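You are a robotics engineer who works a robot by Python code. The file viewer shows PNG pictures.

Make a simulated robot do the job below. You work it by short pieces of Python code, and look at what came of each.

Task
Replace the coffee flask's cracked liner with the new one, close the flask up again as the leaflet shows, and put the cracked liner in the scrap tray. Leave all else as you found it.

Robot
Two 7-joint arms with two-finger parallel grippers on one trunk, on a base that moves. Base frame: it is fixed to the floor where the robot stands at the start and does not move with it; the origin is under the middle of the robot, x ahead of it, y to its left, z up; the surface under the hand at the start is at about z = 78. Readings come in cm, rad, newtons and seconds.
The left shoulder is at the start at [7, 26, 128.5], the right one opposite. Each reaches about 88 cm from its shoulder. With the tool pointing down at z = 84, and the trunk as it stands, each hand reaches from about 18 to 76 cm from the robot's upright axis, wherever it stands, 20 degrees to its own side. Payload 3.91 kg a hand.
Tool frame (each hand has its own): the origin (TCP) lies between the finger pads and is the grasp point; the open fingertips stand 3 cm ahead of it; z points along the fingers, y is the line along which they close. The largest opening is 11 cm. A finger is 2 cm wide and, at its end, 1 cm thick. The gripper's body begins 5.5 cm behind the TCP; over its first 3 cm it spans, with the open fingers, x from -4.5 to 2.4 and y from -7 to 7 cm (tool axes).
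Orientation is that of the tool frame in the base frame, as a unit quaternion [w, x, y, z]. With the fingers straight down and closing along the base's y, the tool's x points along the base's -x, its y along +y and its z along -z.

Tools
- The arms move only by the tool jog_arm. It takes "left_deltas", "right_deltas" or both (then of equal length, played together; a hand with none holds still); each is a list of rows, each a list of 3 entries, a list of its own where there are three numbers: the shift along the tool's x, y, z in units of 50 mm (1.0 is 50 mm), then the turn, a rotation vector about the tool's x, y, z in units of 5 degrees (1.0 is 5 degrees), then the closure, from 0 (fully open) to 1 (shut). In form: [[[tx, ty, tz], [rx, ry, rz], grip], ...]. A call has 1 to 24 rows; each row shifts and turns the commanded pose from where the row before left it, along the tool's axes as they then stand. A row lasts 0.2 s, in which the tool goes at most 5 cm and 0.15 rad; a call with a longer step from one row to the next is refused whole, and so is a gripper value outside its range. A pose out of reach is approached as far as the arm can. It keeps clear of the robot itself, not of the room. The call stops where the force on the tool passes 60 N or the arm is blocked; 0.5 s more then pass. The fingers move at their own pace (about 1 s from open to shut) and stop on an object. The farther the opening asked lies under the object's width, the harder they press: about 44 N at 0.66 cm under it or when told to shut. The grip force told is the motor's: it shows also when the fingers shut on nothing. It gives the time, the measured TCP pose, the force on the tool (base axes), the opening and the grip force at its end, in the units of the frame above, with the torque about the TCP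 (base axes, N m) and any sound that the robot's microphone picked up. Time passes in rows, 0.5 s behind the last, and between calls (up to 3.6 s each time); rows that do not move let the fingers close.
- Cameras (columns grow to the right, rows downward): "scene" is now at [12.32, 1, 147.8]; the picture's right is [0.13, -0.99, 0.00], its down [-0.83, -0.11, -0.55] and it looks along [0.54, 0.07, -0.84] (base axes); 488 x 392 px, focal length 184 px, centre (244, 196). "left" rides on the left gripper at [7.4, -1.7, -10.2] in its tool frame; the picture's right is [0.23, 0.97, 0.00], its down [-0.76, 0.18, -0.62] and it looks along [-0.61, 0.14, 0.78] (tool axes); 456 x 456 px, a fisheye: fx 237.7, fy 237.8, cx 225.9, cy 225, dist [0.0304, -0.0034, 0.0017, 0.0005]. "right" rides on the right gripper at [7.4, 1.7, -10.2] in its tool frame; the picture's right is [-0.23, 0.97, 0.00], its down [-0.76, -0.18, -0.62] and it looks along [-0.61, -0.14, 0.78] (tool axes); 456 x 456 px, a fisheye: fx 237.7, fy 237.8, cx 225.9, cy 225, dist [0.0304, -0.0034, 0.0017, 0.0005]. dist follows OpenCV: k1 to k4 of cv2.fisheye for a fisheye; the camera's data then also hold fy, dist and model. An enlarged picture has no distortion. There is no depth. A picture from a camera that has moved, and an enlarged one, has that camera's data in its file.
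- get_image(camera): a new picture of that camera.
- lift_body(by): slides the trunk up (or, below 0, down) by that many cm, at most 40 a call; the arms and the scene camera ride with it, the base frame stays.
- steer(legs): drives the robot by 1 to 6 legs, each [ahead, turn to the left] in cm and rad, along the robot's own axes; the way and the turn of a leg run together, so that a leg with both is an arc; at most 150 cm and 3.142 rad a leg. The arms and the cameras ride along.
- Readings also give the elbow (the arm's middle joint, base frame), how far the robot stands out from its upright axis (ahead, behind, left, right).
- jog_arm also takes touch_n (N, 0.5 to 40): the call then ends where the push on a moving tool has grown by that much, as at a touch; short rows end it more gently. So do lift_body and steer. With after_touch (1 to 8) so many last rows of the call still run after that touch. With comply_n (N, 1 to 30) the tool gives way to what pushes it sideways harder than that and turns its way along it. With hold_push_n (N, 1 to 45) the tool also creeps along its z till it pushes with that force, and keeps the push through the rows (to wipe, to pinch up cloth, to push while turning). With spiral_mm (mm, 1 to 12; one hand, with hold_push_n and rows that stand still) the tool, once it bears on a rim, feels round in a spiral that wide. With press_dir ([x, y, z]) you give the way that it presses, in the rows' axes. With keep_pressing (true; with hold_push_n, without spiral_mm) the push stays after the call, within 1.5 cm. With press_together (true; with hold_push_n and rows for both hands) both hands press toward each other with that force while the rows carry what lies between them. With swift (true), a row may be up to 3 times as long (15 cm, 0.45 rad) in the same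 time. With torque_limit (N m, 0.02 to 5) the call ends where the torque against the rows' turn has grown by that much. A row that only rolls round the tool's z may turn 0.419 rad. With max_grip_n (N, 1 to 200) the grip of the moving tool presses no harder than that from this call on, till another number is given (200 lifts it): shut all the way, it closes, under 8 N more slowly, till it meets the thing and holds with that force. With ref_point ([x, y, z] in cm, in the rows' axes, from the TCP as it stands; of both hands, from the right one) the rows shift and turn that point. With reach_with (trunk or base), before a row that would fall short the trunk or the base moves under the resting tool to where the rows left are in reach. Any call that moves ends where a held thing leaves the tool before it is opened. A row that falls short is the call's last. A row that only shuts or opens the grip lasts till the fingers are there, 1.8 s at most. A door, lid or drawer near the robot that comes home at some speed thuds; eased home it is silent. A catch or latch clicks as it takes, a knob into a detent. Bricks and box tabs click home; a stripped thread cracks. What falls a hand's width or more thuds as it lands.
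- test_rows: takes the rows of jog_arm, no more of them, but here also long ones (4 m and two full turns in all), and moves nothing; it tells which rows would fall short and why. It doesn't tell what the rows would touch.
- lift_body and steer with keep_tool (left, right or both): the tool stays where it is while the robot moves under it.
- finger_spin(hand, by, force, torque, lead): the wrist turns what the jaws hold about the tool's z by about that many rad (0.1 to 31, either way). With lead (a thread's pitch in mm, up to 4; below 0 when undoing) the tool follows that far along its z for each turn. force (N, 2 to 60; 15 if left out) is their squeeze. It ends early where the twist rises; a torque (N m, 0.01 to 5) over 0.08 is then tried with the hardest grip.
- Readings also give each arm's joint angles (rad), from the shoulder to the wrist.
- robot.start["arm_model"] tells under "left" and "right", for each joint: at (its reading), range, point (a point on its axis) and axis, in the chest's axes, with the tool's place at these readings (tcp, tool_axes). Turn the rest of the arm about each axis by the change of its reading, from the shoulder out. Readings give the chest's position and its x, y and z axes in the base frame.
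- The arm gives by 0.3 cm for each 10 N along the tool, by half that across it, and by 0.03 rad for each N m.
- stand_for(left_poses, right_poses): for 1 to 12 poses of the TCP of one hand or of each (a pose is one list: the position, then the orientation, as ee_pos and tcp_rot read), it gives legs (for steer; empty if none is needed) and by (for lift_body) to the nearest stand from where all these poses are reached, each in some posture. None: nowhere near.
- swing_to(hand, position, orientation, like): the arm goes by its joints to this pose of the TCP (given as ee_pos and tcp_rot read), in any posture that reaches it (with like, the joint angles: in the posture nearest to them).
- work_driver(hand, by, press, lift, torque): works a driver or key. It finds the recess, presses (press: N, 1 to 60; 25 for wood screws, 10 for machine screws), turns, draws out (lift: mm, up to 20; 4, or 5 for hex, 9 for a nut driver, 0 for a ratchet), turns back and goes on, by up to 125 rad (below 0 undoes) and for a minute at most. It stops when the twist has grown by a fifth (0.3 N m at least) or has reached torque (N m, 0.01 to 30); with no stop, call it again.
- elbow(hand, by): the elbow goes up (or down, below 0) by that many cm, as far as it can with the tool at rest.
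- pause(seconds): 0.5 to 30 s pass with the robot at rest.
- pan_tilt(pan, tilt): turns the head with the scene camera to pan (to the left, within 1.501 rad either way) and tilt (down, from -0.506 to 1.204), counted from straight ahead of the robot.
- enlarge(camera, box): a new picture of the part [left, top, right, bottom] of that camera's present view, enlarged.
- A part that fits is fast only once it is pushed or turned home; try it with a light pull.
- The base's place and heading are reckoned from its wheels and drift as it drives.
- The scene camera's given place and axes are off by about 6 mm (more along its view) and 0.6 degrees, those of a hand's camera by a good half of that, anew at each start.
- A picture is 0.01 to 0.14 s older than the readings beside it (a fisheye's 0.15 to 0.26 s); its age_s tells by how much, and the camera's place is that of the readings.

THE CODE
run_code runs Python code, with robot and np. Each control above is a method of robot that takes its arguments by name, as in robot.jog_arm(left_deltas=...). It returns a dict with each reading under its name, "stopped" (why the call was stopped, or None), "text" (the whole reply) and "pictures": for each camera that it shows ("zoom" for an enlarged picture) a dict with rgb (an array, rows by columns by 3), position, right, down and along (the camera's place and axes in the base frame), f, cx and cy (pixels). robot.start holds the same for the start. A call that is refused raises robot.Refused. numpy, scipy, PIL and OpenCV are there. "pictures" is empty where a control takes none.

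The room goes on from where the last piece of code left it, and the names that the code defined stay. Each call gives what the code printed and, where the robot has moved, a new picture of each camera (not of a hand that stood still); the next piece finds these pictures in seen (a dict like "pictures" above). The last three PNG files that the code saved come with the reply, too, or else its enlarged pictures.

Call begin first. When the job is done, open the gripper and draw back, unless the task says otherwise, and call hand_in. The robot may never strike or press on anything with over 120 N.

Request:
begin()

```text
The code runs in /workdir/runs/start0.
time_s: 0.0
left_ee_pos: [58.34, 24.48, 107.06]
left_tcp_rot: [0.0, 0.0, 1.0, 0.0]
left_contact_force: [0.3, 0.2, -0.7]
left_torque: [0.0, -0.01, 0.0]
left_opening: 10.98
left_grasp_force: 0.0
left_joint angles: [1.796, 0.478, -1.806, 1.473, -1.459, 0.211, 2.553]
left_elbow: [41.46, 40.41, 136.0]
right_ee_pos: [60.13, -26.26, 105.58]
right_tcp_rot: [0.0, 0.0, 1.0, 0.0]
right_contact_force: [0.5, -0.1, 0.4]
right_torque: [0.01, 0.03, 0.0]
right_opening: 11.0
right_grasp_force: 0.0
right_joint angles: [1.932, -0.41, 2.185, 1.443, 1.148, 0.384, -2.583]
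right_elbow: [40.84, -13.23, 139.3]
trunk travel left (down, up): [-79.5, 14.5]
robot x, y, heading: [-0.1, -0.09, -0.003]
stands out: [65.5, 28.4, 48.5, 33.7]
chest position: [-0.04, 0.09, 128.56]
chest axes: [[1.0, 0.0, -0.0002], [0.0, 1.0, -0.0001], [0.0002, 0.0001, 1.0]]
head pan, tilt: [0.134, 0.988]
at 0 s; pictures: scene, right, left
```

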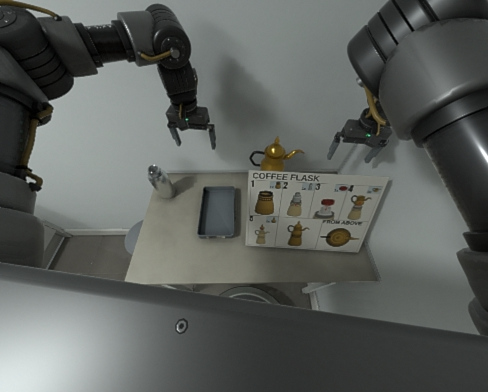

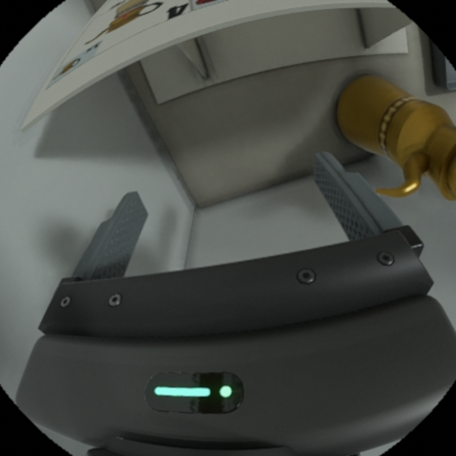

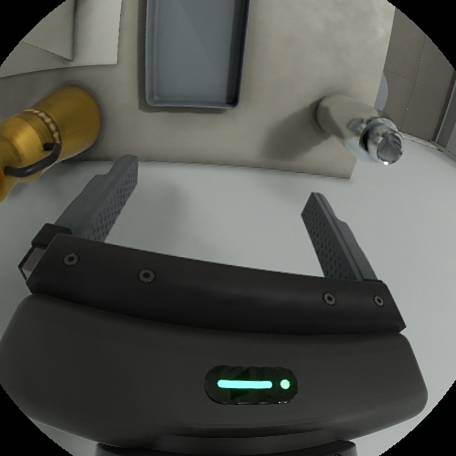

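```python
r=robot.enlarge(camera="scene", box=[240,165,400,260])
print(r['text'])
r=robot.enlarge(camera="scene", box=[245,170,320,222])
r=robot.enlarge(camera="scene", box=[310,170,390,225])
print(robot.start.keys())
print(robot.start['arm_model'])
```

```text
3.05 times; it has an f, cx and cy of its own
dict_keys(['stopped', 'text', 'time_s', 'left_ee_pos', 'left_tcp_rot', 'left_contact_force', 'left_torque', 'left_opening', 'left_grasp_force', 'left_joint angles', 'left_elbow', 'right_ee_pos', 'right_tcp_rot', 'right_contact_force', 'right_torque', 'right_opening', 'right_grasp_force', 'right_joint angles', 'right_elbow', 'trunk travel left (down, up)', 'robot x, y, heading', 'stands out', 'chest position', 'chest axes', 'head pan, tilt', 'pictures', 'arm_model'])
{'left': {'at': [1.79542, 0.47892, -1.80659, 1.47358, -1.45997, 0.21066, 2.55359], 'range': [[-1.15192, 2.96706], [-0.40143, 2.56563], [-2.56563, 2.56563], [0.03491, 2.51327], [-1.46608, 1.46608], [-2.00713, 2.00713], [-3.00197, 3.00197]], 'point': [[6.97, 18.77, 0.01], [6.97, 26.0, 0.01], [16.79, 31.24, 2.26], [41.22, 40.77, 7.1], [56.99, 23.56, 5.24], [58.34, 24.46, -2.34], [58.34, 24.46, -7.84]], 'axis': [[0.0, -1.0, -0.0001], [-0.2229, -0.0001, 0.9748], [-0.8651, -0.4609, -0.1979], [0.1118, 0.2074, -0.9719], [-0.8136, -0.5424, -0.2094], [-0.5547, 0.8321, -0.0001], [-0.0002, 0.0, 1.0]], 'slides': [False, False, False, False, False, False, False], 'tcp': [58.34, 24.46, -21.34], 'tool_axes': [[-1.0, 0.0, -0.0002], [0.0, 1.0, 0.0], [0.0002, 0.0, -1.0]]}, 'right': {'at': [1.93138, -0.40998, 2.18515, 1.44304, 1.14895, 0.38467, -2.58361], 'range': [[-1.15192, 2.96706], [-0.40143, 2.56563], [-2.56563, 2.56563], [0.03491, 2.51327], [-1.46608, 1.46608], [-2.00713, 2.00713], [-3.00197, 3.00197]], 'point': [[6.97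, -18.79, 0.01], [6.97, -26.03, 0.01], [16.71, -21.5, 3.68], [41.02, -13.27, 10.95], [57.69, -27.82, 3.3], [60.16, -26.27, -3.89], [60.16, -26.27, -9.39]], 'axis': [[0.0, -1.0, -0.0001], [0.3531, 0.0001, -0.9356], [0.8581, 0.3986, 0.3239], [0.0736, 0.5287, -0.8456], [0.7863, 0.4908, 0.3753], [-0.5296, 0.8482, 0.0002], [-0.0001, 0.0002, -1.0]], 'slides': [False, False, False, False, False, False, False], 'tcp': [60.16, -26.27, -22.89], 'tool_axes': [[-1.0, -0.0002, 0.0001], [-0.0002, 1.0, 0.0002], [-0.0001, 0.0002, -1.0]]}}
at 0 s; pictures: 002_zoom.png, 003_zoom.png, 004_zoom.png
```

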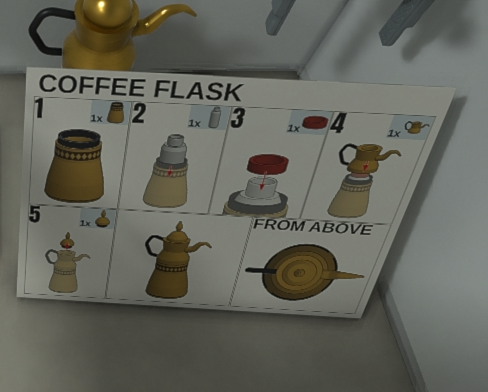

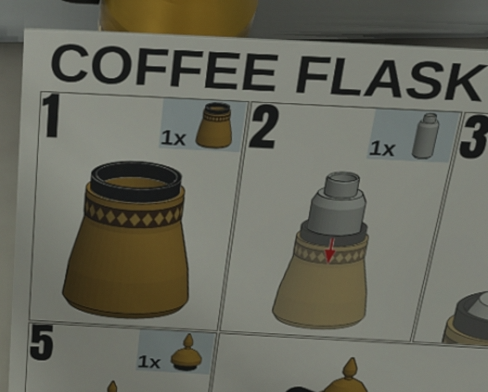

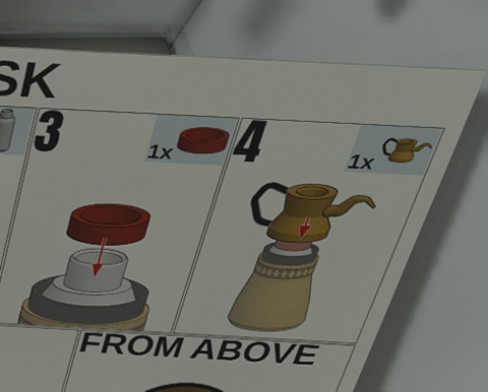

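```python
r=robot.enlarge(camera="scene", box=[243,208,318,258])
r=robot.enlarge(camera="scene", box=[305,212,375,262])
r=robot.enlarge(camera="scene", box=[240,125,315,185])
```

```text
at 0 s; pictures: 005_zoom.png, 006_zoom.png, 007_zoom.png
```

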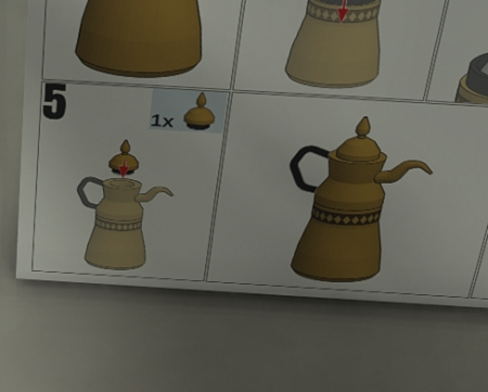

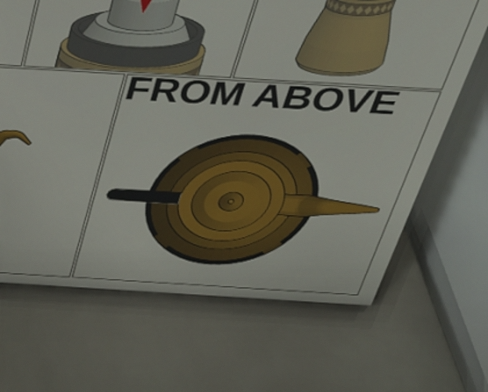

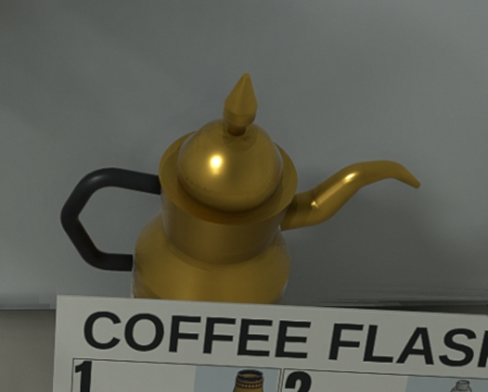

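```python
r=robot.enlarge(camera="scene", box=[130,150,250,250])
r=robot.enlarge(camera="left", box=[290,70,430,190])
r=robot.enlarge(camera="right", box=[320,60,456,210])
```

```text
at 0 s; pictures: 008_zoom.png, 009_zoom.png, 010_zoom.png
```

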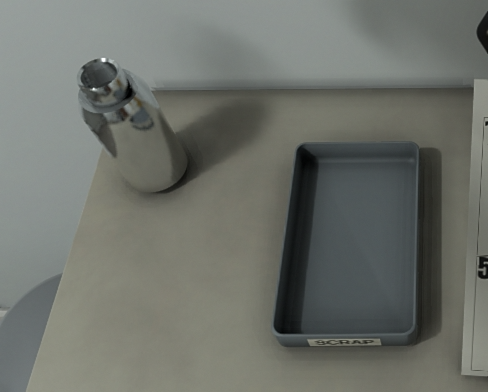

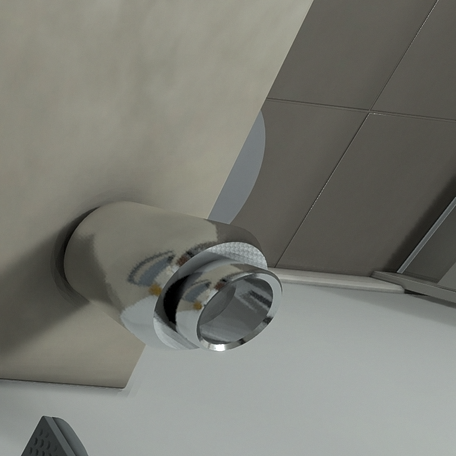

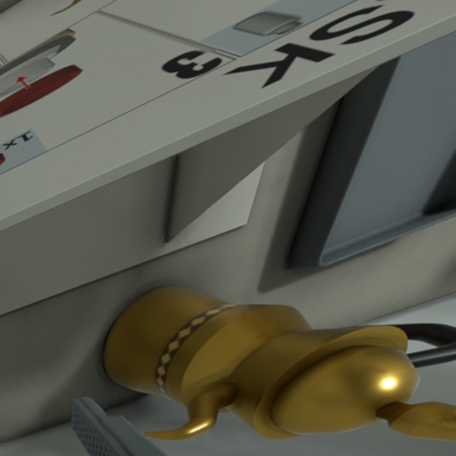

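```python
import cv2, numpy as np
from scipy.spatial.transform import Rotation as Rot
from PIL import Image, ImageDraw
np.set_printoptions(precision=3, suppress=True)
P0=robot.start['pictures']
for k,v in P0.items(): print(k,{a:b for a,b in v.items() if a!='rgb'})
def ray(p,u,v):
    f=p['f']; fy=p.get('fy',f)
    x=(u-p['cx'])/f; y=(v-p['cy'])/fy
    if p.get('dist') is not None and 'fish' in str(p.get('model','')):
        td=np.hypot(x,y); k=p['dist']; t=td
        for _ in range(20):
            t=t-(t*(1+k[0]*t**2+k[1]*t**4+k[2]*t**6+k[3]*t**8)-td)/(1+3*k[0]*t**2+5*k[1]*t**4+7*k[2]*t**6+9*k[3]*t**8)
        s=np.sin(t)/max(td,1e-9); c=np.array([x*s,y*s,np.cos(t)])
    else:
        c=np.array([x,y,1.]); c/=np.linalg.norm(c)
    d=c[0]*np.array(p['right'])+c[1]*np.array(p['down'])+c[2]*np.array(p['along'])
    return np.array(p['position'],float), d/np.linalg.norm(d)
def proj(p,X):
    X=np.atleast_2d(np.array(X,float))-np.array(p['position'])
    c=np.stack([X@np.array(p['right']),X@np.array(p['down']),X@np.array(p['along'])],1)
    f=p['f']; fy=p.get('fy',f)
    if p.get('dist') is not None and 'fish' in str(p.get('model','')):
        r=np.hypot(c[:,0],c[:,1]); t=np.arctan2(r,c[:,2]); k=p['dist']
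        td=t*(1+k[0]*t**2+k[1]*t**4+k[2]*t**6+k[3]*t**8)
        x=c[:,0]/np.maximum(r,1e-9)*td; y=c[:,1]/np.maximum(r,1e-9)*td
    else:
        x=c[:,0]/c[:,2]; y=c[:,1]/c[:,2]
    return np.stack([p['cx']+f*x,p['cy']+fy*y],1)
def onz(p,u,v,z):
    o,d=ray(p,u,v); return o+d*(z-o[2])/d[2]
def tri(*obs):
    A=np.zeros((3,3)); b=np.zeros(3); rs=[]
    for p,u,v in obs:
        o,d=ray(p,u,v); M=np.eye(3)-np.outer(d,d); A+=M; b+=M@o; rs.append((o,M))
    X=np.linalg.solve(A,b)
    return X,[round(float(np.linalg.norm(M@(X-o))),2) for o,M in rs]
S=P0['scene'];L=P0['left'];R=P0['right']
for n,(u,v) in dict(tFL=(124,281),tFR=(381,282),tBL=(160,172),leafBL=(245,246),leafBR=(358,252),trayFL=(198,238),trayFR=(234,238),trayBR=(235,188),liner=(166,191)).items():
    print(n,onz(S,u,v,78))
print('liner top',tri((S,154.3,168.4),(L,389,150)))
print('table corner', onz(L,351,178,78), onz(R,195,208,78), onz(L,140,160,78))
print('flask', onz(L,78,118,78), onz(R,365,112,78))
```

```text
scene {'position': array([ 12.32,   1.  , 147.8 ]), 'right': array([ 0.134, -0.991,  0.   ]), 'down': array([-0.828, -0.112, -0.55 ]), 'along': array([ 0.545,  0.074, -0.835]), 'f': 183.9, 'cx': 244.0, 'cy': 196.0, 'age_s': 0.05}
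right {'position': array([ 52.86, -24.4 , 115.64]), 'right': array([0.226, 0.974, 0.001]), 'down': array([ 0.762, -0.177,  0.623]), 'along': array([ 0.607, -0.14 , -0.783]), 'f': 237.7, 'cx': 225.9, 'cy': 225.0, 'fy': 237.8, 'dist': array([ 0.03 , -0.003,  0.002,  0.001]), 'model': 'fisheye', 'age_s': 0.21}
left {'position': array([ 51.08,  22.71, 117.3 ]), 'right': array([-0.228,  0.974,  0.   ]), 'down': array([0.762, 0.178, 0.622]), 'along': array([ 0.606,  0.142, -0.783]), 'f': 237.7, 'cx': 225.9, 'cy': 225.0, 'fy': 237.8, 'dist': array([ 0.03 , -0.003,  0.002,  0.001]), 'model': 'fisheye', 'age_s': 0.196}
tFL [17.081 43.833 78.   ]
tFR [ 28.772 -44.804  78.   ]
tBL [66.365 50.453 78.   ]
leafBL [35.017  3.687 78.   ]
leafBR [ 38.475 -38.999  78.   ]
trayFL [35.704 22.504 78.   ]
trayFR [37.614  8.413 78.   ]
trayBR [61.696 11.939 78.   ]
liner [55.721 43.293 78.   ]
liner top (array([53.53 , 40.364, 96.577]), [0.25, 0.25])
table corner [64.177 51.395 78.   ] [ 76.612 -36.005  78.   ] [70.299 11.076 78.   ]
flask [63.621 -1.689 78.   ] [63.638 -2.807 78.   ]
at 0 s; pictures: none, as the robot has not moved
```

```python
def save(p,name,scale=1):
    im=Image.fromarray(np.asarray(p['rgb']).astype(np.uint8))
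    if scale!=1: im=im.resize((int(im.width*scale),int(im.height*scale)),Image.LANCZOS)
    im.save(name)
r=robot.pan_tilt(pan=0.9,tilt=0.7); print(r['text']); save(robot.get_image(camera='scene')['pictures']['scene'],'a.png')
r=robot.pan_tilt(pan=-0.8,tilt=0.7); save(robot.get_image(camera='scene')['pictures']['scene'],'b.png')
r=robot.pan_tilt(pan=0.1,tilt=0.8); save(robot.get_image(camera='scene')['pictures']['scene'],'c.png')
```

```text
time_s: 1.5
left_ee_pos: [58.34, 24.49, 107.05]
left_tcp_rot: [0.0, 0.0, 1.0, 0.0]
left_contact_force: [-0.3, -0.2, -0.3]
left_torque: [-0.05, 0.0, 0.01]
left_opening: 10.98
left_grasp_force: 0.1
left_joint angles: [1.796, 0.478, -1.806, 1.473, -1.459, 0.211, 2.553]
left_elbow: [41.46, 40.41, 136.0]
right_ee_pos: [60.14, -26.26, 105.57]
right_tcp_rot: [0.0, 0.0, 1.0, 0.0]
right_contact_force: [0.1, -0.2, -0.4]
right_torque: [0.0, -0.03, -0.01]
right_opening: 11.0
right_grasp_force: 0.1
right_joint angles: [1.932, -0.41, 2.185, 1.443, 1.148, 0.384, -2.583]
right_elbow: [40.84, -13.23, 139.3]
trunk travel left (down, up): [-79.5, 14.5]
robot x, y, heading: [-0.1, -0.09, -0.003]
stands out: [65.5, 28.4, 48.5, 33.7]
chest position: [-0.04, 0.09, 128.56]
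chest axes: [[1.0, 0.0, -0.0002], [0.0, 1.0, -0.0001], [0.0002, 0.0001, 1.0]]
head pan, tilt: [0.901, 0.702]
at 5 s; pictures: scene, a.png, b.png, c.png
```

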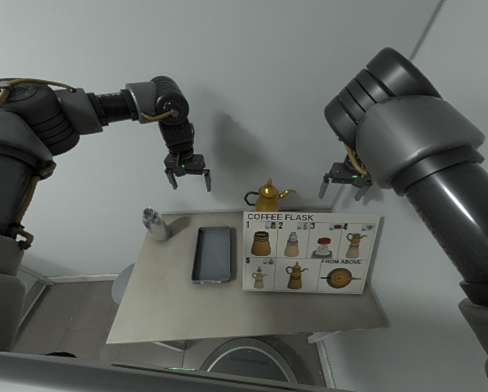

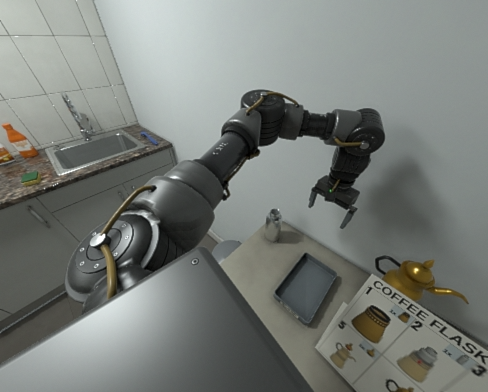

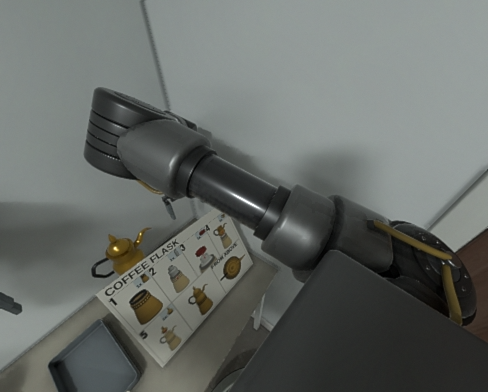

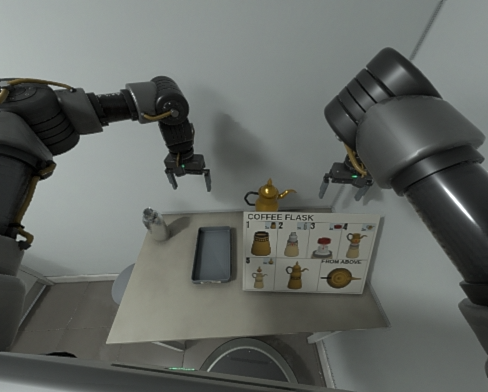

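```python
def zoom(cam,box):
    return robot.enlarge(camera=cam,box=[int(b) for b in box])['pictures']['zoom']
Z1=zoom('scene',[235,165,305,221])
Z2=zoom('right',[316,60,456,220])
Z3=zoom('left',[0,70,130,210])
print({a:b for a,b in Z2.items() if a!='rgb'})
```

```text
{'position': array([ 52.86, -24.4 , 115.64]), 'right': array([0.226, 0.974, 0.001]), 'down': array([ 0.762, -0.177,  0.623]), 'along': array([ 0.607, -0.14 , -0.783]), 'f': 214.8, 'cx': -4.9, 'cy': 460.5, 'age_s': 0.237}
at 5 s; pictures: 018_zoom.png, 019_zoom.png, 020_zoom.png
```

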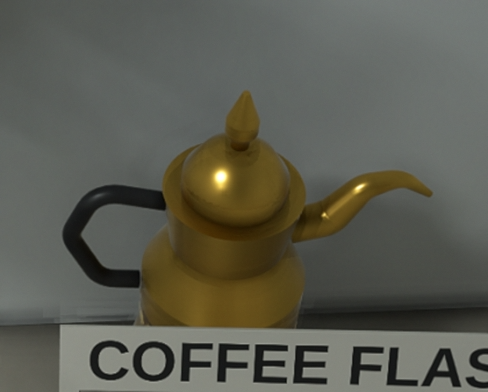

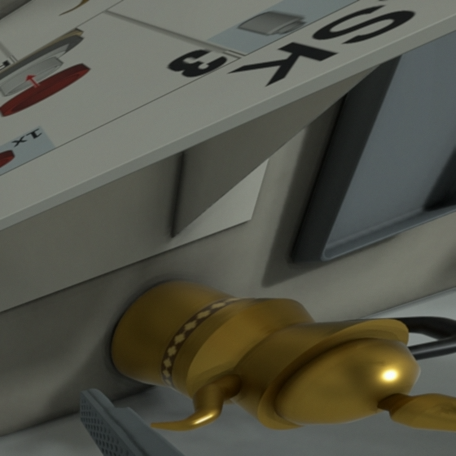

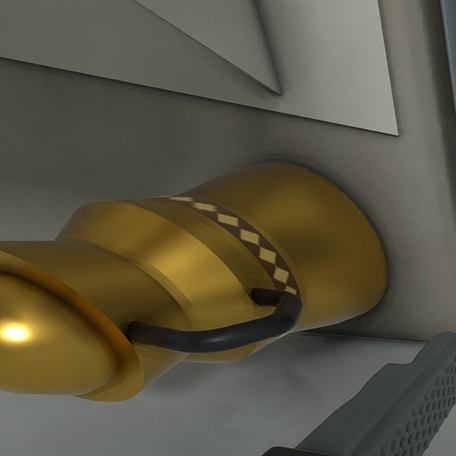

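```python
print('spout tip',tri((Z1,432,195),(Z2,152,425)))
print('finial base',tri((Z1,240,146),(Z2,385,404)))
print('handle up',tri((Z1,165,199),(Z3,130,332)))
print('handle low',tri((Z1,140,277),(Z3,253,296)))
print('leaf base corner',onz(Z3,399,135,78),onz(Z2,250,220,78), tri((Z3,399,135),(Z2,250,220)))
print('rib',onz(Z3,282,95,78),onz(Z2,173,237,78))
ST={}
def upd(r):
    for k,v in r.items():
        if k not in('pictures','text'): ST[k]=v
    return r
upd(robot.pause(seconds=0.5))
def q2R(q): return Rot.from_quat([q[1],q[2],q[3],q[0]]).as_matrix()
def R2q(R):
    q=Rot.from_matrix(R).as_quat(); return [float(q[3]),float(q[0]),float(q[1]),float(q[2])]
def pose(h): return np.array(ST[h+'_ee_pos'],float), q2R(ST[h+'_tcp_rot'])
GR={'left':0.0,'right':0.0}
def mkrows(p0,R0,p1,R1,g,step=3.0,rstep=0.12,n=None):
    rv=Rot.from_matrix(R0.T@R1).as_rotvec()
    if n is None: n=max(1,int(np.ceil(max(np.linalg.norm(p1-p0)/step,np.linalg.norm(rv)/rstep))))
    rows=[];Rc=R0.copy()
    for i in range(n):
        d=Rc.T@((p1-p0)/n)
        rows.append([(d/5).tolist(),(np.degrees(rv/n)/5).tolist(),float(g)])
        Rc=Rc@Rot.from_rotvec(rv/n).as_matrix()
    return rows
def brief(r,hs=('left','right')):
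    if r.get('stopped'): print('STOPPED:',r['stopped'])
    for h in hs:
        print(h,'p',r[h+'_ee_pos'],'q',r[h+'_tcp_rot'],'F',r[h+'_contact_force'],'T',r[h+'_torque'],'open',r[h+'_opening'],'gf',r[h+'_grasp_force'],'elb',r[h+'_elbow'],'j',r[h+'_joint angles'])
    known=('time_s','left_','right_','trunk travel','robot x','stands out','chest ','head pan')
    for l in r['text'].split('\n'):
        if not l.startswith(known): print('  >',l)
def jog(h,rows,quiet=False,**kw):
    for i in range(0,len(rows),24):
        r=upd(robot.jog_arm(**{h+'_deltas':rows[i:i+24]},**kw))
        if r.get('stopped'): break
    GR[h]=rows[-1][2]
    if not quiet or r.get('stopped'): brief(r,(h,))
    return r
def go(h,p=None,R=None,g=None,step=3.0,rstep=0.12,n=None,quiet=False,**kw):
    p0,R0=pose(h)
    p=p0 if p is None else np.array(p,float); R=R0 if R is None else R
    g=GR[h] if g is None else g
    return jog(h,mkrows(p0,R0,p,R,g,step,rstep,n),quiet=quiet,**kw)
def test(h,p,R):
    p0,R0=pose(h)
    rows=mkrows(p0,R0,np.array(p,float),R,GR[h],n=12)
    r=robot.test_rows(**{h+'_deltas':rows}); print(r['text']); return r
def Rz(a): return Rot.from_euler('z',a,degrees=True).as_matrix()
def frame(z,x):
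    z=np.array(z,float); z/=np.linalg.norm(z); x=np.array(x,float); x=x-z*(x@z); x/=np.linalg.norm(x)
    return np.stack([x,np.cross(z,x),z],1)
RD=frame([0,0,-1],[-1,0,0])
def down(yaw): return Rz(yaw)@RD
print(pose('left'))
```

```text
spout tip (array([ 63.973, -14.12 , 100.62 ]), [0.13, 0.13])
finial base (array([ 63.144,  -3.502, 103.961]), [0.15, 0.15])
handle up (array([63.688,  0.207, 99.003]), [0.27, 0.27])
handle low (array([63.542,  1.364, 92.463]), [0.34, 0.34])
leaf base corner [53.591  5.53  78.   ] [53.402  6.497 78.   ] (array([53.466,  5.868, 78.774]), [0.08, 0.08])
rib [53.173 -2.989 78.   ] [52.876 -2.003 78.   ]
(array([ 58.34,  24.48, 107.06]), array([[-1.,  0.,  0.],
       [ 0.,  1.,  0.],
       [ 0.,  0., -1.]]))
at 6 s; pictures: scene
```

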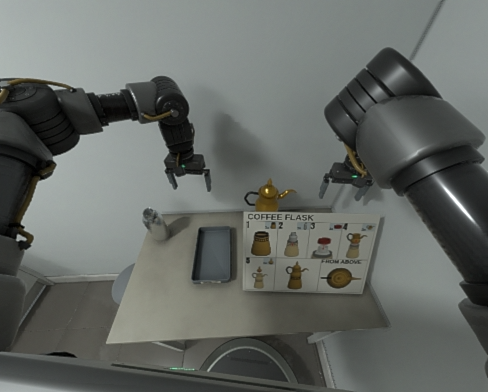

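```python
def aim(yaw,pitch,roll=0):
    # tool z along yaw, pitched down by pitch; tool x up-ish
    y,p=np.radians([yaw,pitch])
    z=np.array([np.cos(y)*np.cos(p),np.sin(y)*np.cos(p),-np.sin(p)])
    x=np.array([np.cos(y)*np.sin(p),np.sin(y)*np.sin(p),np.cos(p)])
    return frame(z,x)@Rz(roll)
print(aim(0,90), RD)
test('left',[55,18,106],aim(-65,30))
test('left',[55,18,106],aim(-65,30,180))
test('left',[55,18,106],aim(-65,50,180))
```

```text
[[ 1.  0.  0.]
 [ 0. -1.  0.]
 [ 0.  0. -1.]] [[-1.  0.  0.]
 [ 0.  1.  0.]
 [ 0.  0. -1.]]
left hand would fall short: row 5, 6, 7, 8, 9, 10, 11, 12 (row 5: joint 5, 7 at its end (1 is at the shoulder); short by 0.7 cm and 0.175 rad; another posture of the arm reaches the last pose; with reach_with the robot looks for a place from which the rows are in reach)
every row is in reach
every row is in reach
at 6 s; pictures: scene
```

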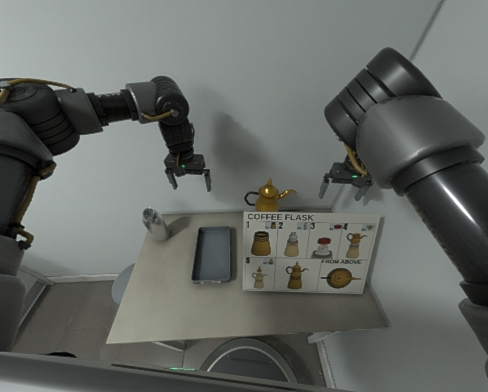

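```python
AM=robot.start['arm_model']
def fk(h,q,chest=None):
    m=AM[h]; 
    if chest is None: chest=(np.array(ST['chest position']),np.array(ST['chest axes']).T)
    Rm=np.eye(3); t=np.zeros(3); pts=[]; axs=[]
    for i in range(7):
        a=np.array(m['axis'][i]); a/=np.linalg.norm(a); p=np.array(m['point'][i])
        pts.append(Rm@p+t); axs.append(Rm@a)
        Ri=Rot.from_rotvec(a*(q[i]-m['at'][i])).as_matrix()
        t=Rm@(p-Ri@p)+t; Rm=Rm@Ri
    tcp=Rm@np.array(m['tcp'])+t; Rt=Rm@np.array(m['tool_axes']).T
    c,C=chest
    return C@tcp+c, C@Rt, np.array([C@p+c for p in pts]), np.array([C@a for a in axs])
r=go('left',[45,24,112])
print(fk('left',ST['left_joint angles'])[:3])
r=go('left',None,down(-90),rstep=0.14)
print(fk('left',ST['left_joint angles'])[:3])
```

```text
left p [45.95, 24.05, 111.79] q [0.0, 0.0, 1.0, 0.0] F [0.2, 0.4, -0.4] T [-0.05, 0.0, 0.04] open 10.98 gf 0.0 elb [36.99, 46.32, 140.19] j [1.962, 0.637, -1.773, 2.093, -1.443, 0.286, 3.012]
  > left hand out of reach, approached as far as the arm can: row 5 (row 5: joint 5, 7 at its end (1 is at the shoulder); short by 1.0 cm and 0.0 rad)
  > left joints allow a turn about the tool's z of: [5.934, 0.0]
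(array([ 45.922,  24.059, 111.921]), array([[-1.   ,  0.002,  0.002],
       [ 0.002,  1.   , -0.001],
       [-0.002, -0.001, -1.   ]]), array([[  6.96 ,  18.84 , 128.588],
       [  6.96 ,  26.07 , 128.589],
       [ 15.394,  32.83 , 132.07 ],
       [ 36.988,  46.141, 140.293],
       [ 43.715,  23.795, 138.354],
       [ 45.896,  24.071, 130.921],
       [ 45.903,  24.068, 125.421]]))
left p [45.91, 24.05, 111.74] q [-0.002, 0.709, 0.706, -0.001] F [-1.2, 0.0, -0.4] T [-0.01, 0.02, -0.01] open 10.98 gf 0.1 elb [35.6, 44.52, 145.56] j [2.152, 0.579, -2.08, 2.105, -1.183, 0.332, 1.459]
  > left joints allow a turn about the tool's z of: [4.538, -1.571]
(array([ 45.844,  24.049, 111.868]), array([[ 0.007,  1.   , -0.005],
       [ 1.   , -0.007,  0.   ],
       [ 0.   , -0.005, -1.   ]]), array([[  6.94 ,  18.85 , 128.608],
       [  6.94 ,  26.08 , 128.608],
       [ 14.879,  32.3  , 133.827],
       [ 35.478,  44.528, 145.542],
       [ 43.459,  23.77 , 138.208],
       [ 45.937,  24.039, 130.868],
       [ 45.909,  24.041, 125.368]]))
at 10 s; pictures: scene, left
```

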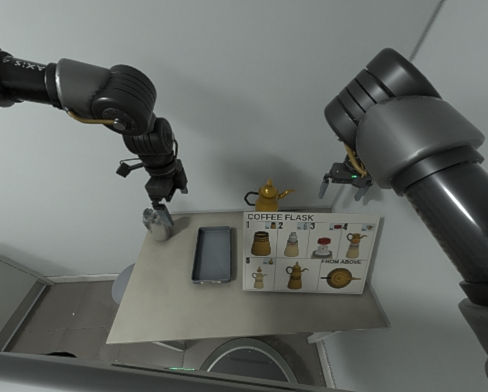

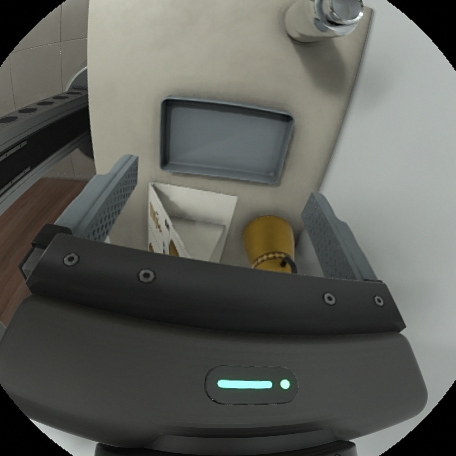

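```python
V={}
V['l1']=seen['left']; V['s1']=seen['scene']
r=go('left',None,down(-170),rstep=0.14,quiet=True)
r=go('left',None,down(-245),rstep=0.14,quiet=True)
test('left',[52,19,106],aim(-65,30))
```

```text
every row is in reach
at 15 s; pictures: scene, left
```

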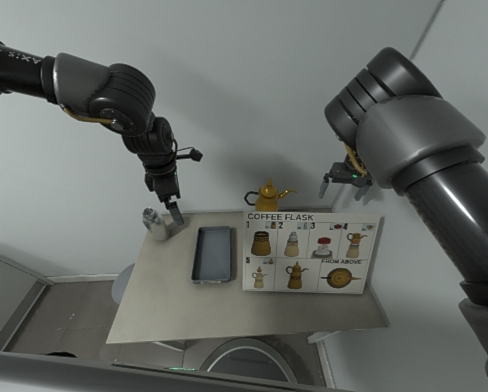

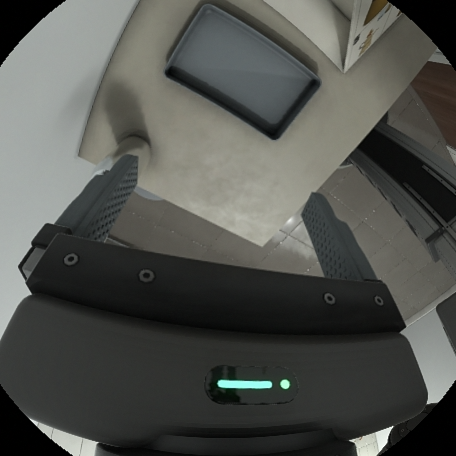

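```python
V['l2']=seen['left']
r=go('left',[52,19,106],aim(-65,20))
print(fk('left',ST['left_joint angles'])[2])
```

```text
left p [52.17, 19.05, 106.02] q [0.307, 0.69, -0.441, 0.485] F [0.2, -0.1, -0.4] T [0.02, -0.01, 0.01] open 10.98 gf 0.1 elb [27.79, 57.8, 126.39] j [1.501, 1.056, -2.04, 2.023, 0.077, 0.113, -1.892]
  > left joints allow a turn about the tool's z of: [1.047, -4.887]
[[  6.96   18.89  129.219]
 [  6.96   26.12  129.219]
 [ 12.53   36.008 128.835]
 [ 27.84   57.7   126.359]
 [ 40.75   41.543 115.377]
 [ 44.527  35.418 112.494]
 [ 46.714  30.733 110.619]]
at 17 s; pictures: scene, left
```

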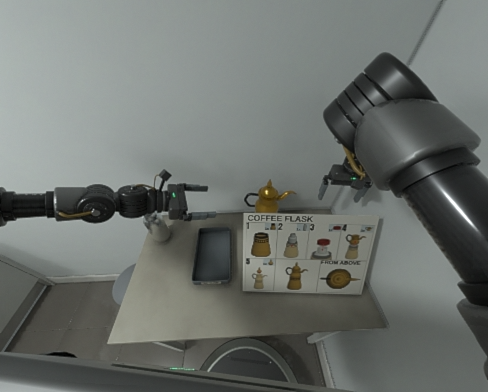

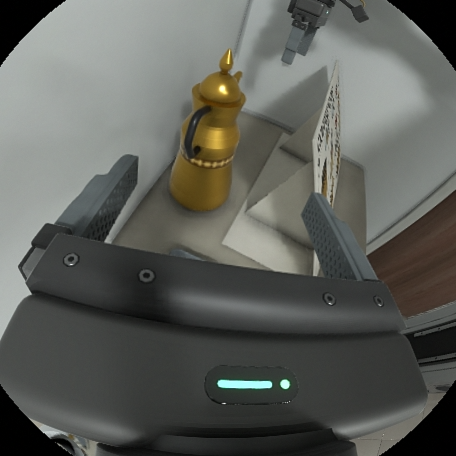

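```python
V['l3']=seen['left']; V['s3']=seen['scene']
Z4=zoom('left',[125,40,305,220]); save(Z4,'a.png',2)
r=go('left',[52,19,97],aim(-62,0))
V['l4']=robot.get_image(camera='left')['pictures']['left']
uv=proj(V['l4'],[[63.3,-3.4,93]])[0]; print(uv)
Z5=zoom('left',[uv[0]-110,uv[1]-115,uv[0]+110,uv[1]+105]); save(Z5,'b.png',2)
```

```text
left p [51.98, 19.16, 96.99] q [0.364, 0.609, -0.364, 0.604] F [0.3, -0.6, -0.2] T [-0.01, 0.02, 0.0] open 10.98 gf 0.0 elb [28.03, 54.36, 114.78] j [1.014, 0.923, -1.965, 1.719, 0.634, 0.361, -2.035]
  > left joints allow a turn about the tool's z of: [1.047, -5.236]
[224.2   139.466]
at 19 s; pictures: scene, left, a.png, b.png
```

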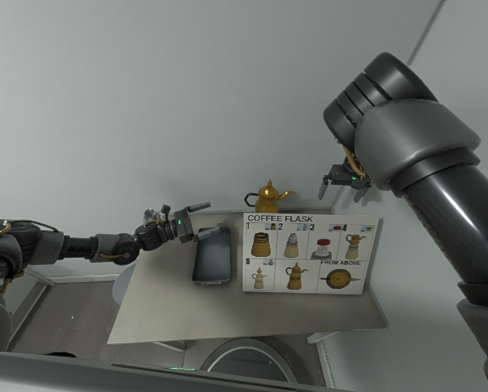

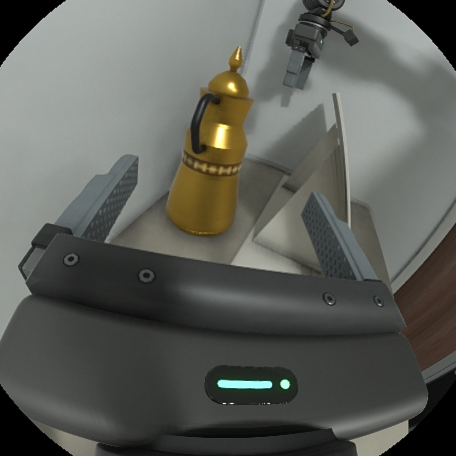

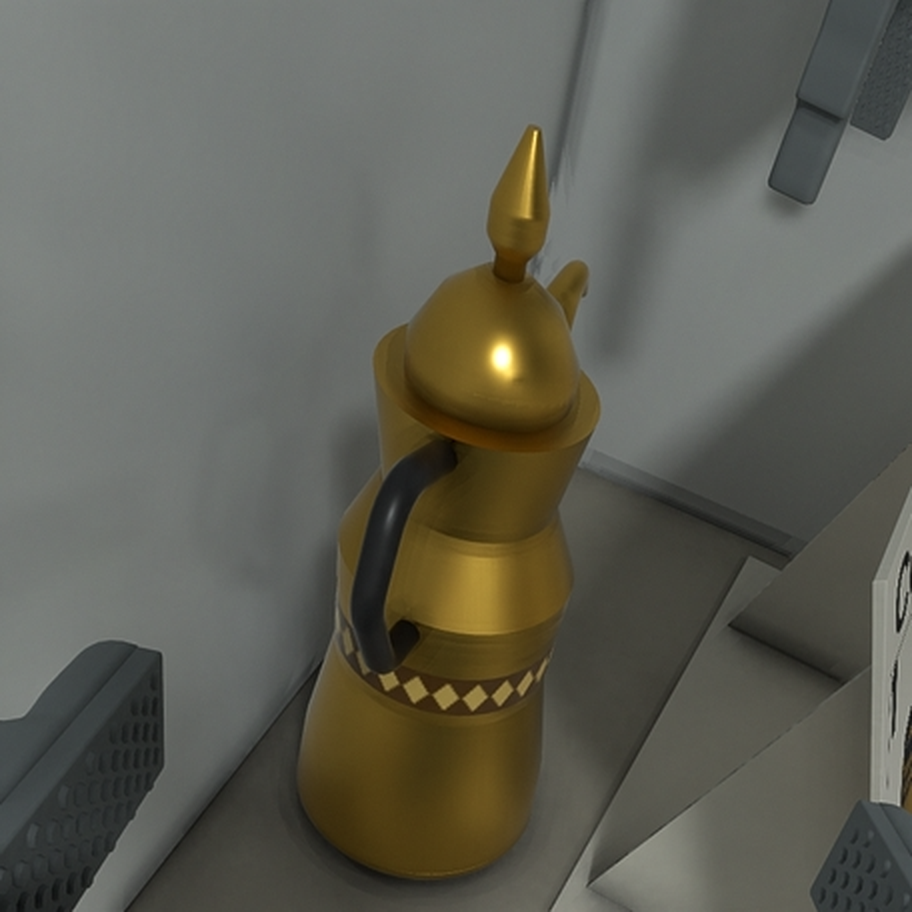

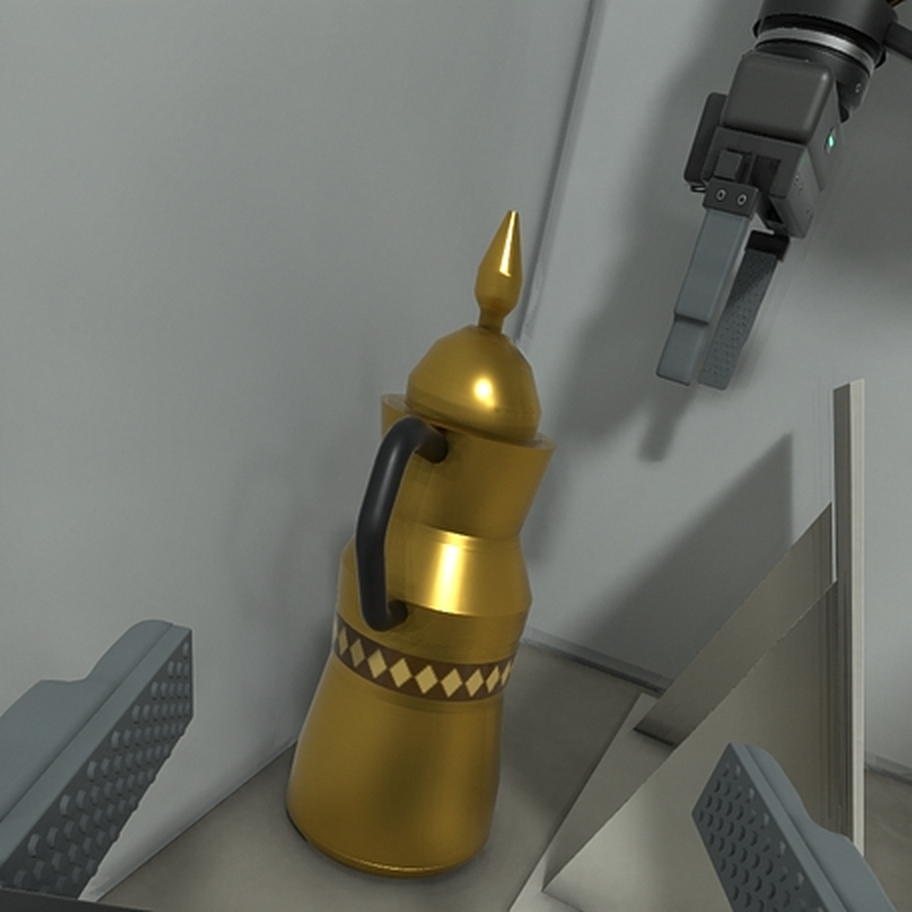

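```python
tip,e=tri((Z4,533/2,125/2),(Z5,514/2,211/2),(Z1,247,91)); print('tip',tip,e)
def axr(p,u,v,c):
    o,d=ray(p,u,v); c=np.array(c[:2]); dd=d[:2]; t=((c-o[:2])@dd)/(dd@dd); X=o+t*d
    s=np.cross(np.r_[dd/np.linalg.norm(dd),0],np.r_[X[:2]-c,0])[2]
    return round(float(s),2),round(float(X[2]),2)
C=tip[:2]
for n,a,b in [('finial',(476,283),(522,281)),('stem',(479,322),(503,325)),('dome',(406,390),(541,415)),('rim',(381,398),(556,449)),('neck',(365,520),(521,540)),('shoulder',(342,556),(531,600)),('band',(333,640),(510,680)),('waist',(325,670),(502,705)),('base',(288,800),(494,825))]:
    print(n,axr(Z5,a[0]/2,a[1]/2,C),axr(Z5,b[0]/2,b[1]/2,C))
print('leaf top L',tri((V['l4'],333,94),(V['s3'],243.5,211.5)))
print('leaf top L',tri((Z5,834/2,388/2),(Z1,61,324)))
print('leaf top L2',tri((Z4,875/2,582/2),(Z1,61,324)))
print('leaf top R',tri((V['l3'],337,61),(V['s3'],383,214)))
print('leaf base corner',tri((Z3,399,135),(Z2,250,220),(V['l3'],222,243),(V['l1'],238,196)))
print('tray', [tri((V['l1'],*a),(V['l2'],*b)) for a,b in [((161,99),(277,139)),((294,113),(163,70)),((279,184),(204,3)),((162,172),(322,81))]])
print('table BL', tri((V['l1'],375,9),(V['l2'],78,154),(L,351,178)), 'FL',tri((V['l2'],264,246),(V['s3'],106,342)))
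print('wall',onz(Z4,130/2,908/2,78),onz(Z4,300/2,690/2,78),onz(Z5,95/2,897/2,78),onz(Z5,290/2,745/2,78))
```

```text
tip [ 64.555  -3.481 106.795] [0.18, 0.23, 0.12]
finial (0.95, 104.59) (-0.83, 105.08)
stem (0.53, 103.4) (-0.47, 103.53)
dome (3.05, 100.37) (-2.94, 100.86)
rim (4.06, 99.85) (-3.98, 99.78)
neck (4.02, 94.76) (-3.54, 95.66)
shoulder (4.89, 92.91) (-4.83, 93.09)
band (4.83, 88.5) (-4.97, 88.64)
waist (5.06, 86.72) (-4.95, 87.08)
base (6.35, 77.77) (-6.63, 79.26)
leaf top L (array([ 50.319,   4.655, 104.664]), [0.11, 0.11])
leaf top L (array([ 50.222,   4.559, 104.537]), [0.11, 0.11])
leaf top L2 (array([ 49.991,   4.615, 104.375]), [0.18, 0.18])
leaf top R (array([ 53.09 , -38.667, 104.621]), [0.55, 0.55])
leaf base corner (array([53.383,  5.912, 78.574]), [0.21, 0.09, 0.51, 0.71])
tray [(array([34.231, 23.107, 77.948]), [0.05, 0.05]), (array([59.177, 25.694, 75.842]), [0.09, 0.09]), (array([59.495, 12.121, 80.821]), [0.01, 0.01]), (array([36.531,  9.518, 80.483]), [0.06, 0.06])]
table BL (array([64.839, 49.208, 80.639]), [0.85, 1.31, 1.54]) FL (array([16.526, 45.197, 76.929]), [0.58, 0.58])
wall [70.724 11.637 78.   ] [73.169 -4.659 78.   ] [70.903 13.059 78.   ] [73.336 -4.382 78.   ]
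at 19 s; pictures: none, as the robot has not moved
```

```python
def tool2w(h,P):
    p,Rm=pose(h); return np.atleast_2d(P)@Rm.T+p
def overlay(p,pts,name,scale=2,col=(255,0,0),lines=None):
    im=Image.fromarray(np.asarray(p['rgb']).astype(np.uint8)); im=im.resize((im.width*scale,im.height*scale),Image.LANCZOS); d=ImageDraw.Draw(im)
    if pts is not None and len(pts):
        for u,v in (proj(p,pts)+0.0)*scale: d.ellipse([u-1.5,v-1.5,u+1.5,v+1.5],fill=col)
    im.save(name)
tips=[[sx,sy*5.5,3] for sx in(-1,1) for sy in(-1,1)]
Za=zoom('left',[90,135,170,215]); Zb=zoom('left',[280,175,360,255])
overlay(Za,tool2w('left',tips),'a.png',1); overlay(Zb,tool2w('left',tips),'b.png',1)
print(proj(Za,tool2w('left',tips)),proj(Zb,tool2w('left',tips)))
```

```text
[[ 312.64   309.264]
 [1042.385  452.286]
 [ 312.704  175.045]
 [1100.638  343.234]] [[-684.225   94.396]
 [  93.472  246.817]
 [-684.156  -48.642]
 [ 155.553  130.599]]
at 19 s; pictures: a.png, b.png
```

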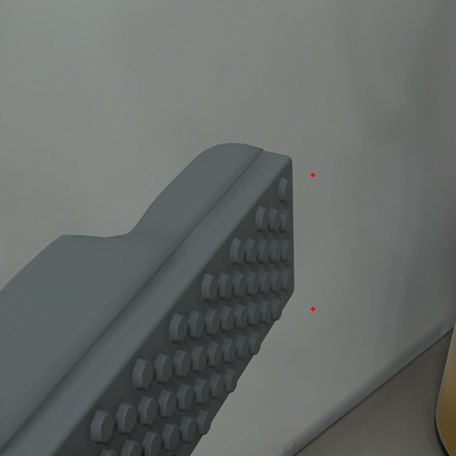

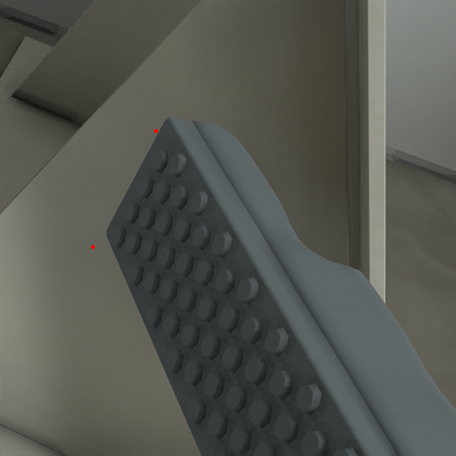

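```python
FC=np.array([64.4,-3.5])
RG=aim(-60,0)
zt=RG[:,2]
p=np.r_[FC,97]-zt*19
r=go('left',p,RG,quiet=True)
V['l5']=robot.get_image(camera='left')['pictures']['left']
p=np.r_[FC,91]-zt*15
r=go('left',p,RG,step=1.5,touch_n=8)
print(fk('left',ST['left_joint angles'])[2])
V['l6']=robot.get_image(camera='left')['pictures']['left']
def zat(cam,X,half,pic=None):
    pic=pic or robot.get_image(camera=cam)['pictures'][cam]
    u,v=proj(pic,[X])[0]; H,W=pic['rgb'].shape[:2]; hv=half*H/W
    u=np.clip(u,half,W-half); v=np.clip(v,hv,H-hv)
    return zoom(cam,[round(u-half),round(v-hv),round(u+half),round(v+hv)])
Z6=zat('left',[64.4,-3.5,87],85); save(Z6,'a.png',2)
Z7=zat('left',[64.4,-3.5,100],75); save(Z7,'b.png',2)
```

```text
left p [56.81, 9.41, 91.11] q [0.355, 0.612, -0.351, 0.613] F [-0.4, -0.1, 0.5] T [-0.01, 0.02, 0.02] open 10.98 gf 0.1 elb [32.2, 45.22, 108.13] j [0.899, 0.609, -1.864, 1.422, 0.641, 0.297, -2.021]
  > left joints allow a turn about the tool's z of: [1.222, -6.109]
[[  6.98   18.9   129.217]
 [  6.979  26.13  129.216]
 [ 14.268  32.633 123.425]
 [ 32.039  45.35  108.143]
 [ 41.815  31.415  92.062]
 [ 47.296  26.018  91.104]
 [ 50.051  21.258  91.132]]
at 24 s; pictures: scene, left, a.png, b.png
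```

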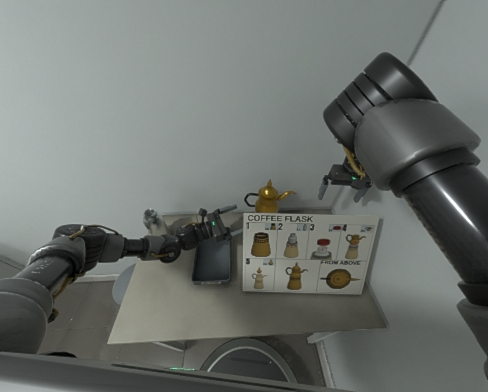

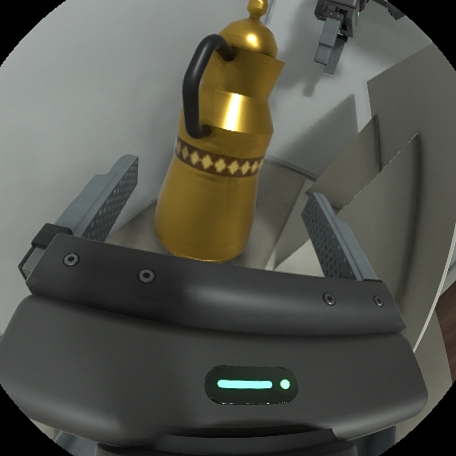

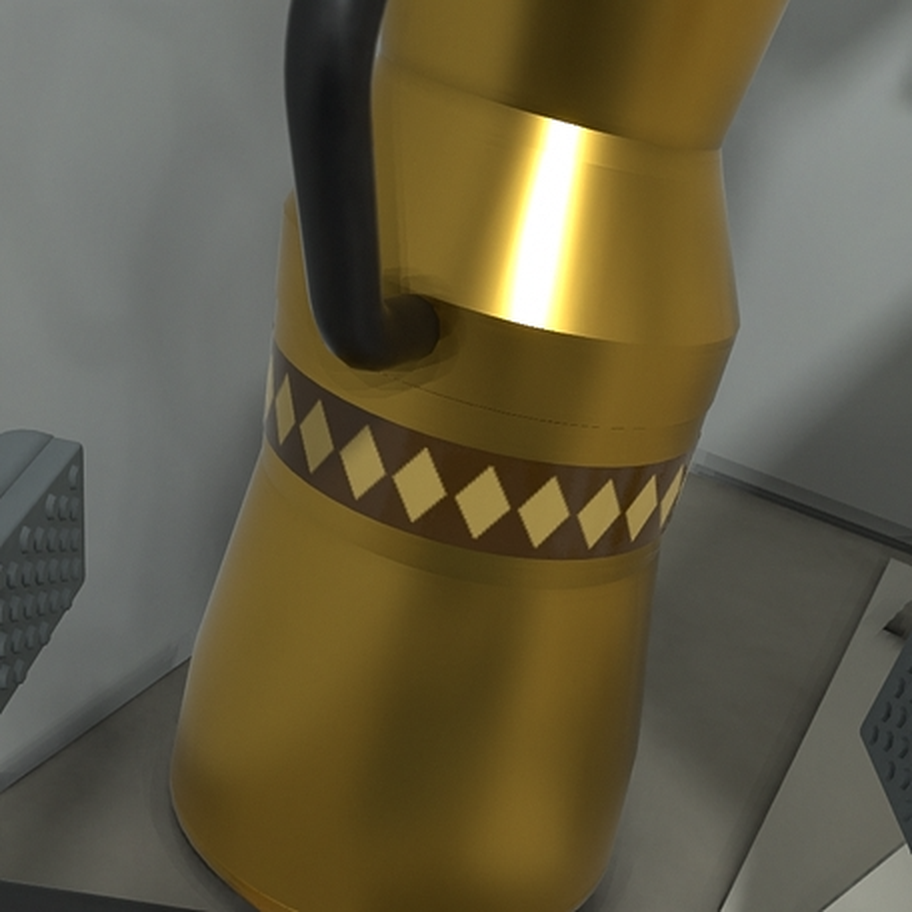

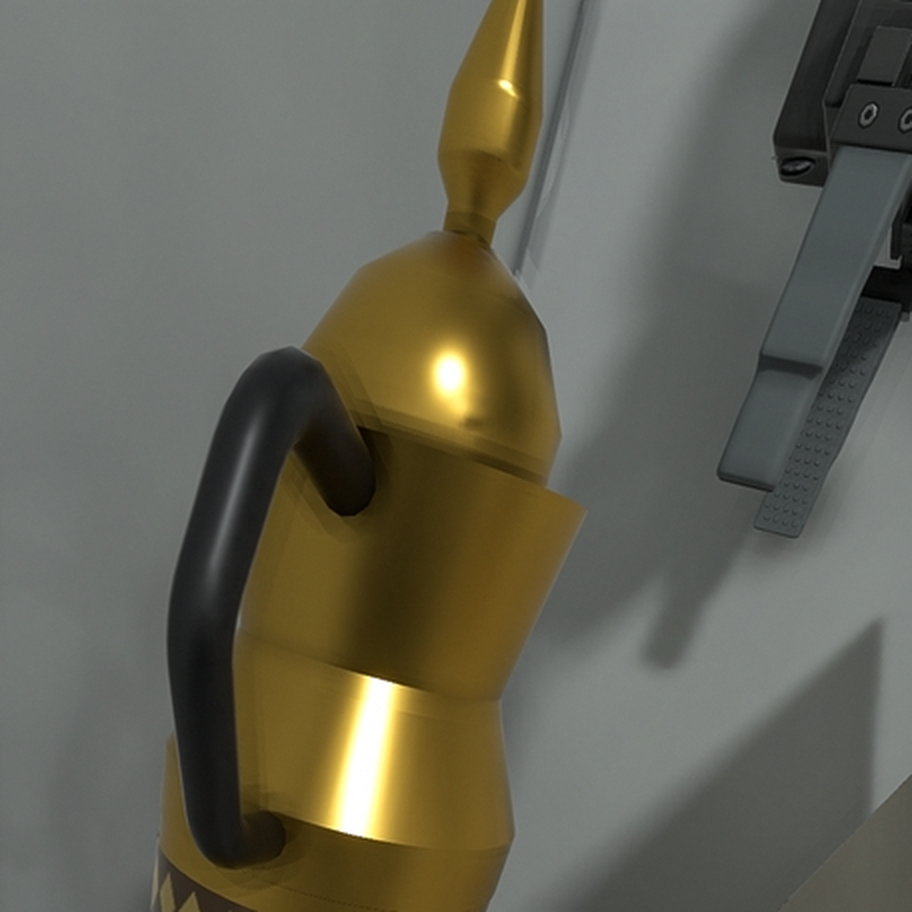

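```python
from scipy.optimize import least_squares
def oncyl(p,u,v,c,r):
    o,d=ray(p,u,v); oc=o[:2]-np.array(c[:2]); a=d[:2]@d[:2]; b=2*oc@d[:2]; cc=oc@oc-r*r
    D=b*b-4*a*cc
    t=(-b-np.sqrt(max(D,0)))/(2*a); return o+t*d
def sd(p,u,v,c):
    o,d=ray(p,u,v); dd=d[:2]/np.linalg.norm(d[:2]); w=np.array(c[:2])-o[:2]; return dd[0]*w[1]-dd[1]*w[0]
obs=[(Z6,282/2,240/2),(Z6,275/2,320/2),(Z6,267/2,400/2),(Z6,733/2,345/2),(Z6,712/2,403/2),(Z6,680/2,500/2),
     (Z5,340/2,575/2),(Z5,335/2,625/2),(Z5,528/2,615/2),(Z5,514/2,665/2),(Z4,337/2,560/2),(Z4,570/2,600/2)]
f=least_squares(lambda x:[abs(sd(p,u,v,x))-x[2] for p,u,v in obs],[64.4,-3.5,4.9]); print(f.x,f.fun)
c=f.x
for n,u,v in [('shoulder',560,331),('seam',540,421),('seam',450,400),('bandtop',520,464),('bandbot',510,551),('conetop',500,578)]:
    print(n,oncyl(Z6,u/2,v/2,c,c[2]))
print('handle low',tri((Z6,370/2,368/2),(Z5,383/2,631/2),(Z4,380/2,673/2)))
print('diamond',tri((Z6,483/2,503/2),(Z5,428/2,680/2),(Z4,446/2,697/2)))
for u,v in [(200,855),(240,895),(590,895)]: print([np.linalg.norm(onz(Z6,u/2,v/2,z)[:2]-c[:2]).round(2) for z in (77,77.5,78)])
for u,v in [(310,845),(390,877),(470,862)]: print([np.linalg.norm(onz(Z5,u/2,v/2,z)[:2]-c[:2]).round(2) for z in (77,77.5,78)])
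```

```text
[63.556 -1.515  4.592] [ 0.014 -0.008 -0.01  -0.021 -0.025  0.031  0.023 -0.028 -0.028  0.016
  0.01   0.026]
shoulder [60.727  2.102 93.517]
seam [60.681  2.065 91.967]
seam [62.094  2.838 91.944]
bandtop [60.804  2.161 91.132]
bandbot [60.621  2.016 89.409]
conetop [60.664  2.051 88.813]
handle low (array([62.917,  4.323, 92.513]), [0.08, 0.15, 0.19])
diamond (array([61.735,  1.239, 89.752]), [0.07, 0.07, 0.01])
[np.float64(5.17), np.float64(5.25), np.float64(5.38)]
[np.float64(4.49), np.float64(4.75), np.float64(5.04)]
[np.float64(6.23), np.float64(6.1), np.float64(6.02)]
[np.float64(4.61), np.float64(4.8), np.float64(5.05)]
[np.float64(3.27), np.float64(3.81), np.float64(4.36)]
[np.float64(5.53), np.float64(5.49), np.float64(5.53)]
at 24 s; pictures: none, as the robot has not moved
```

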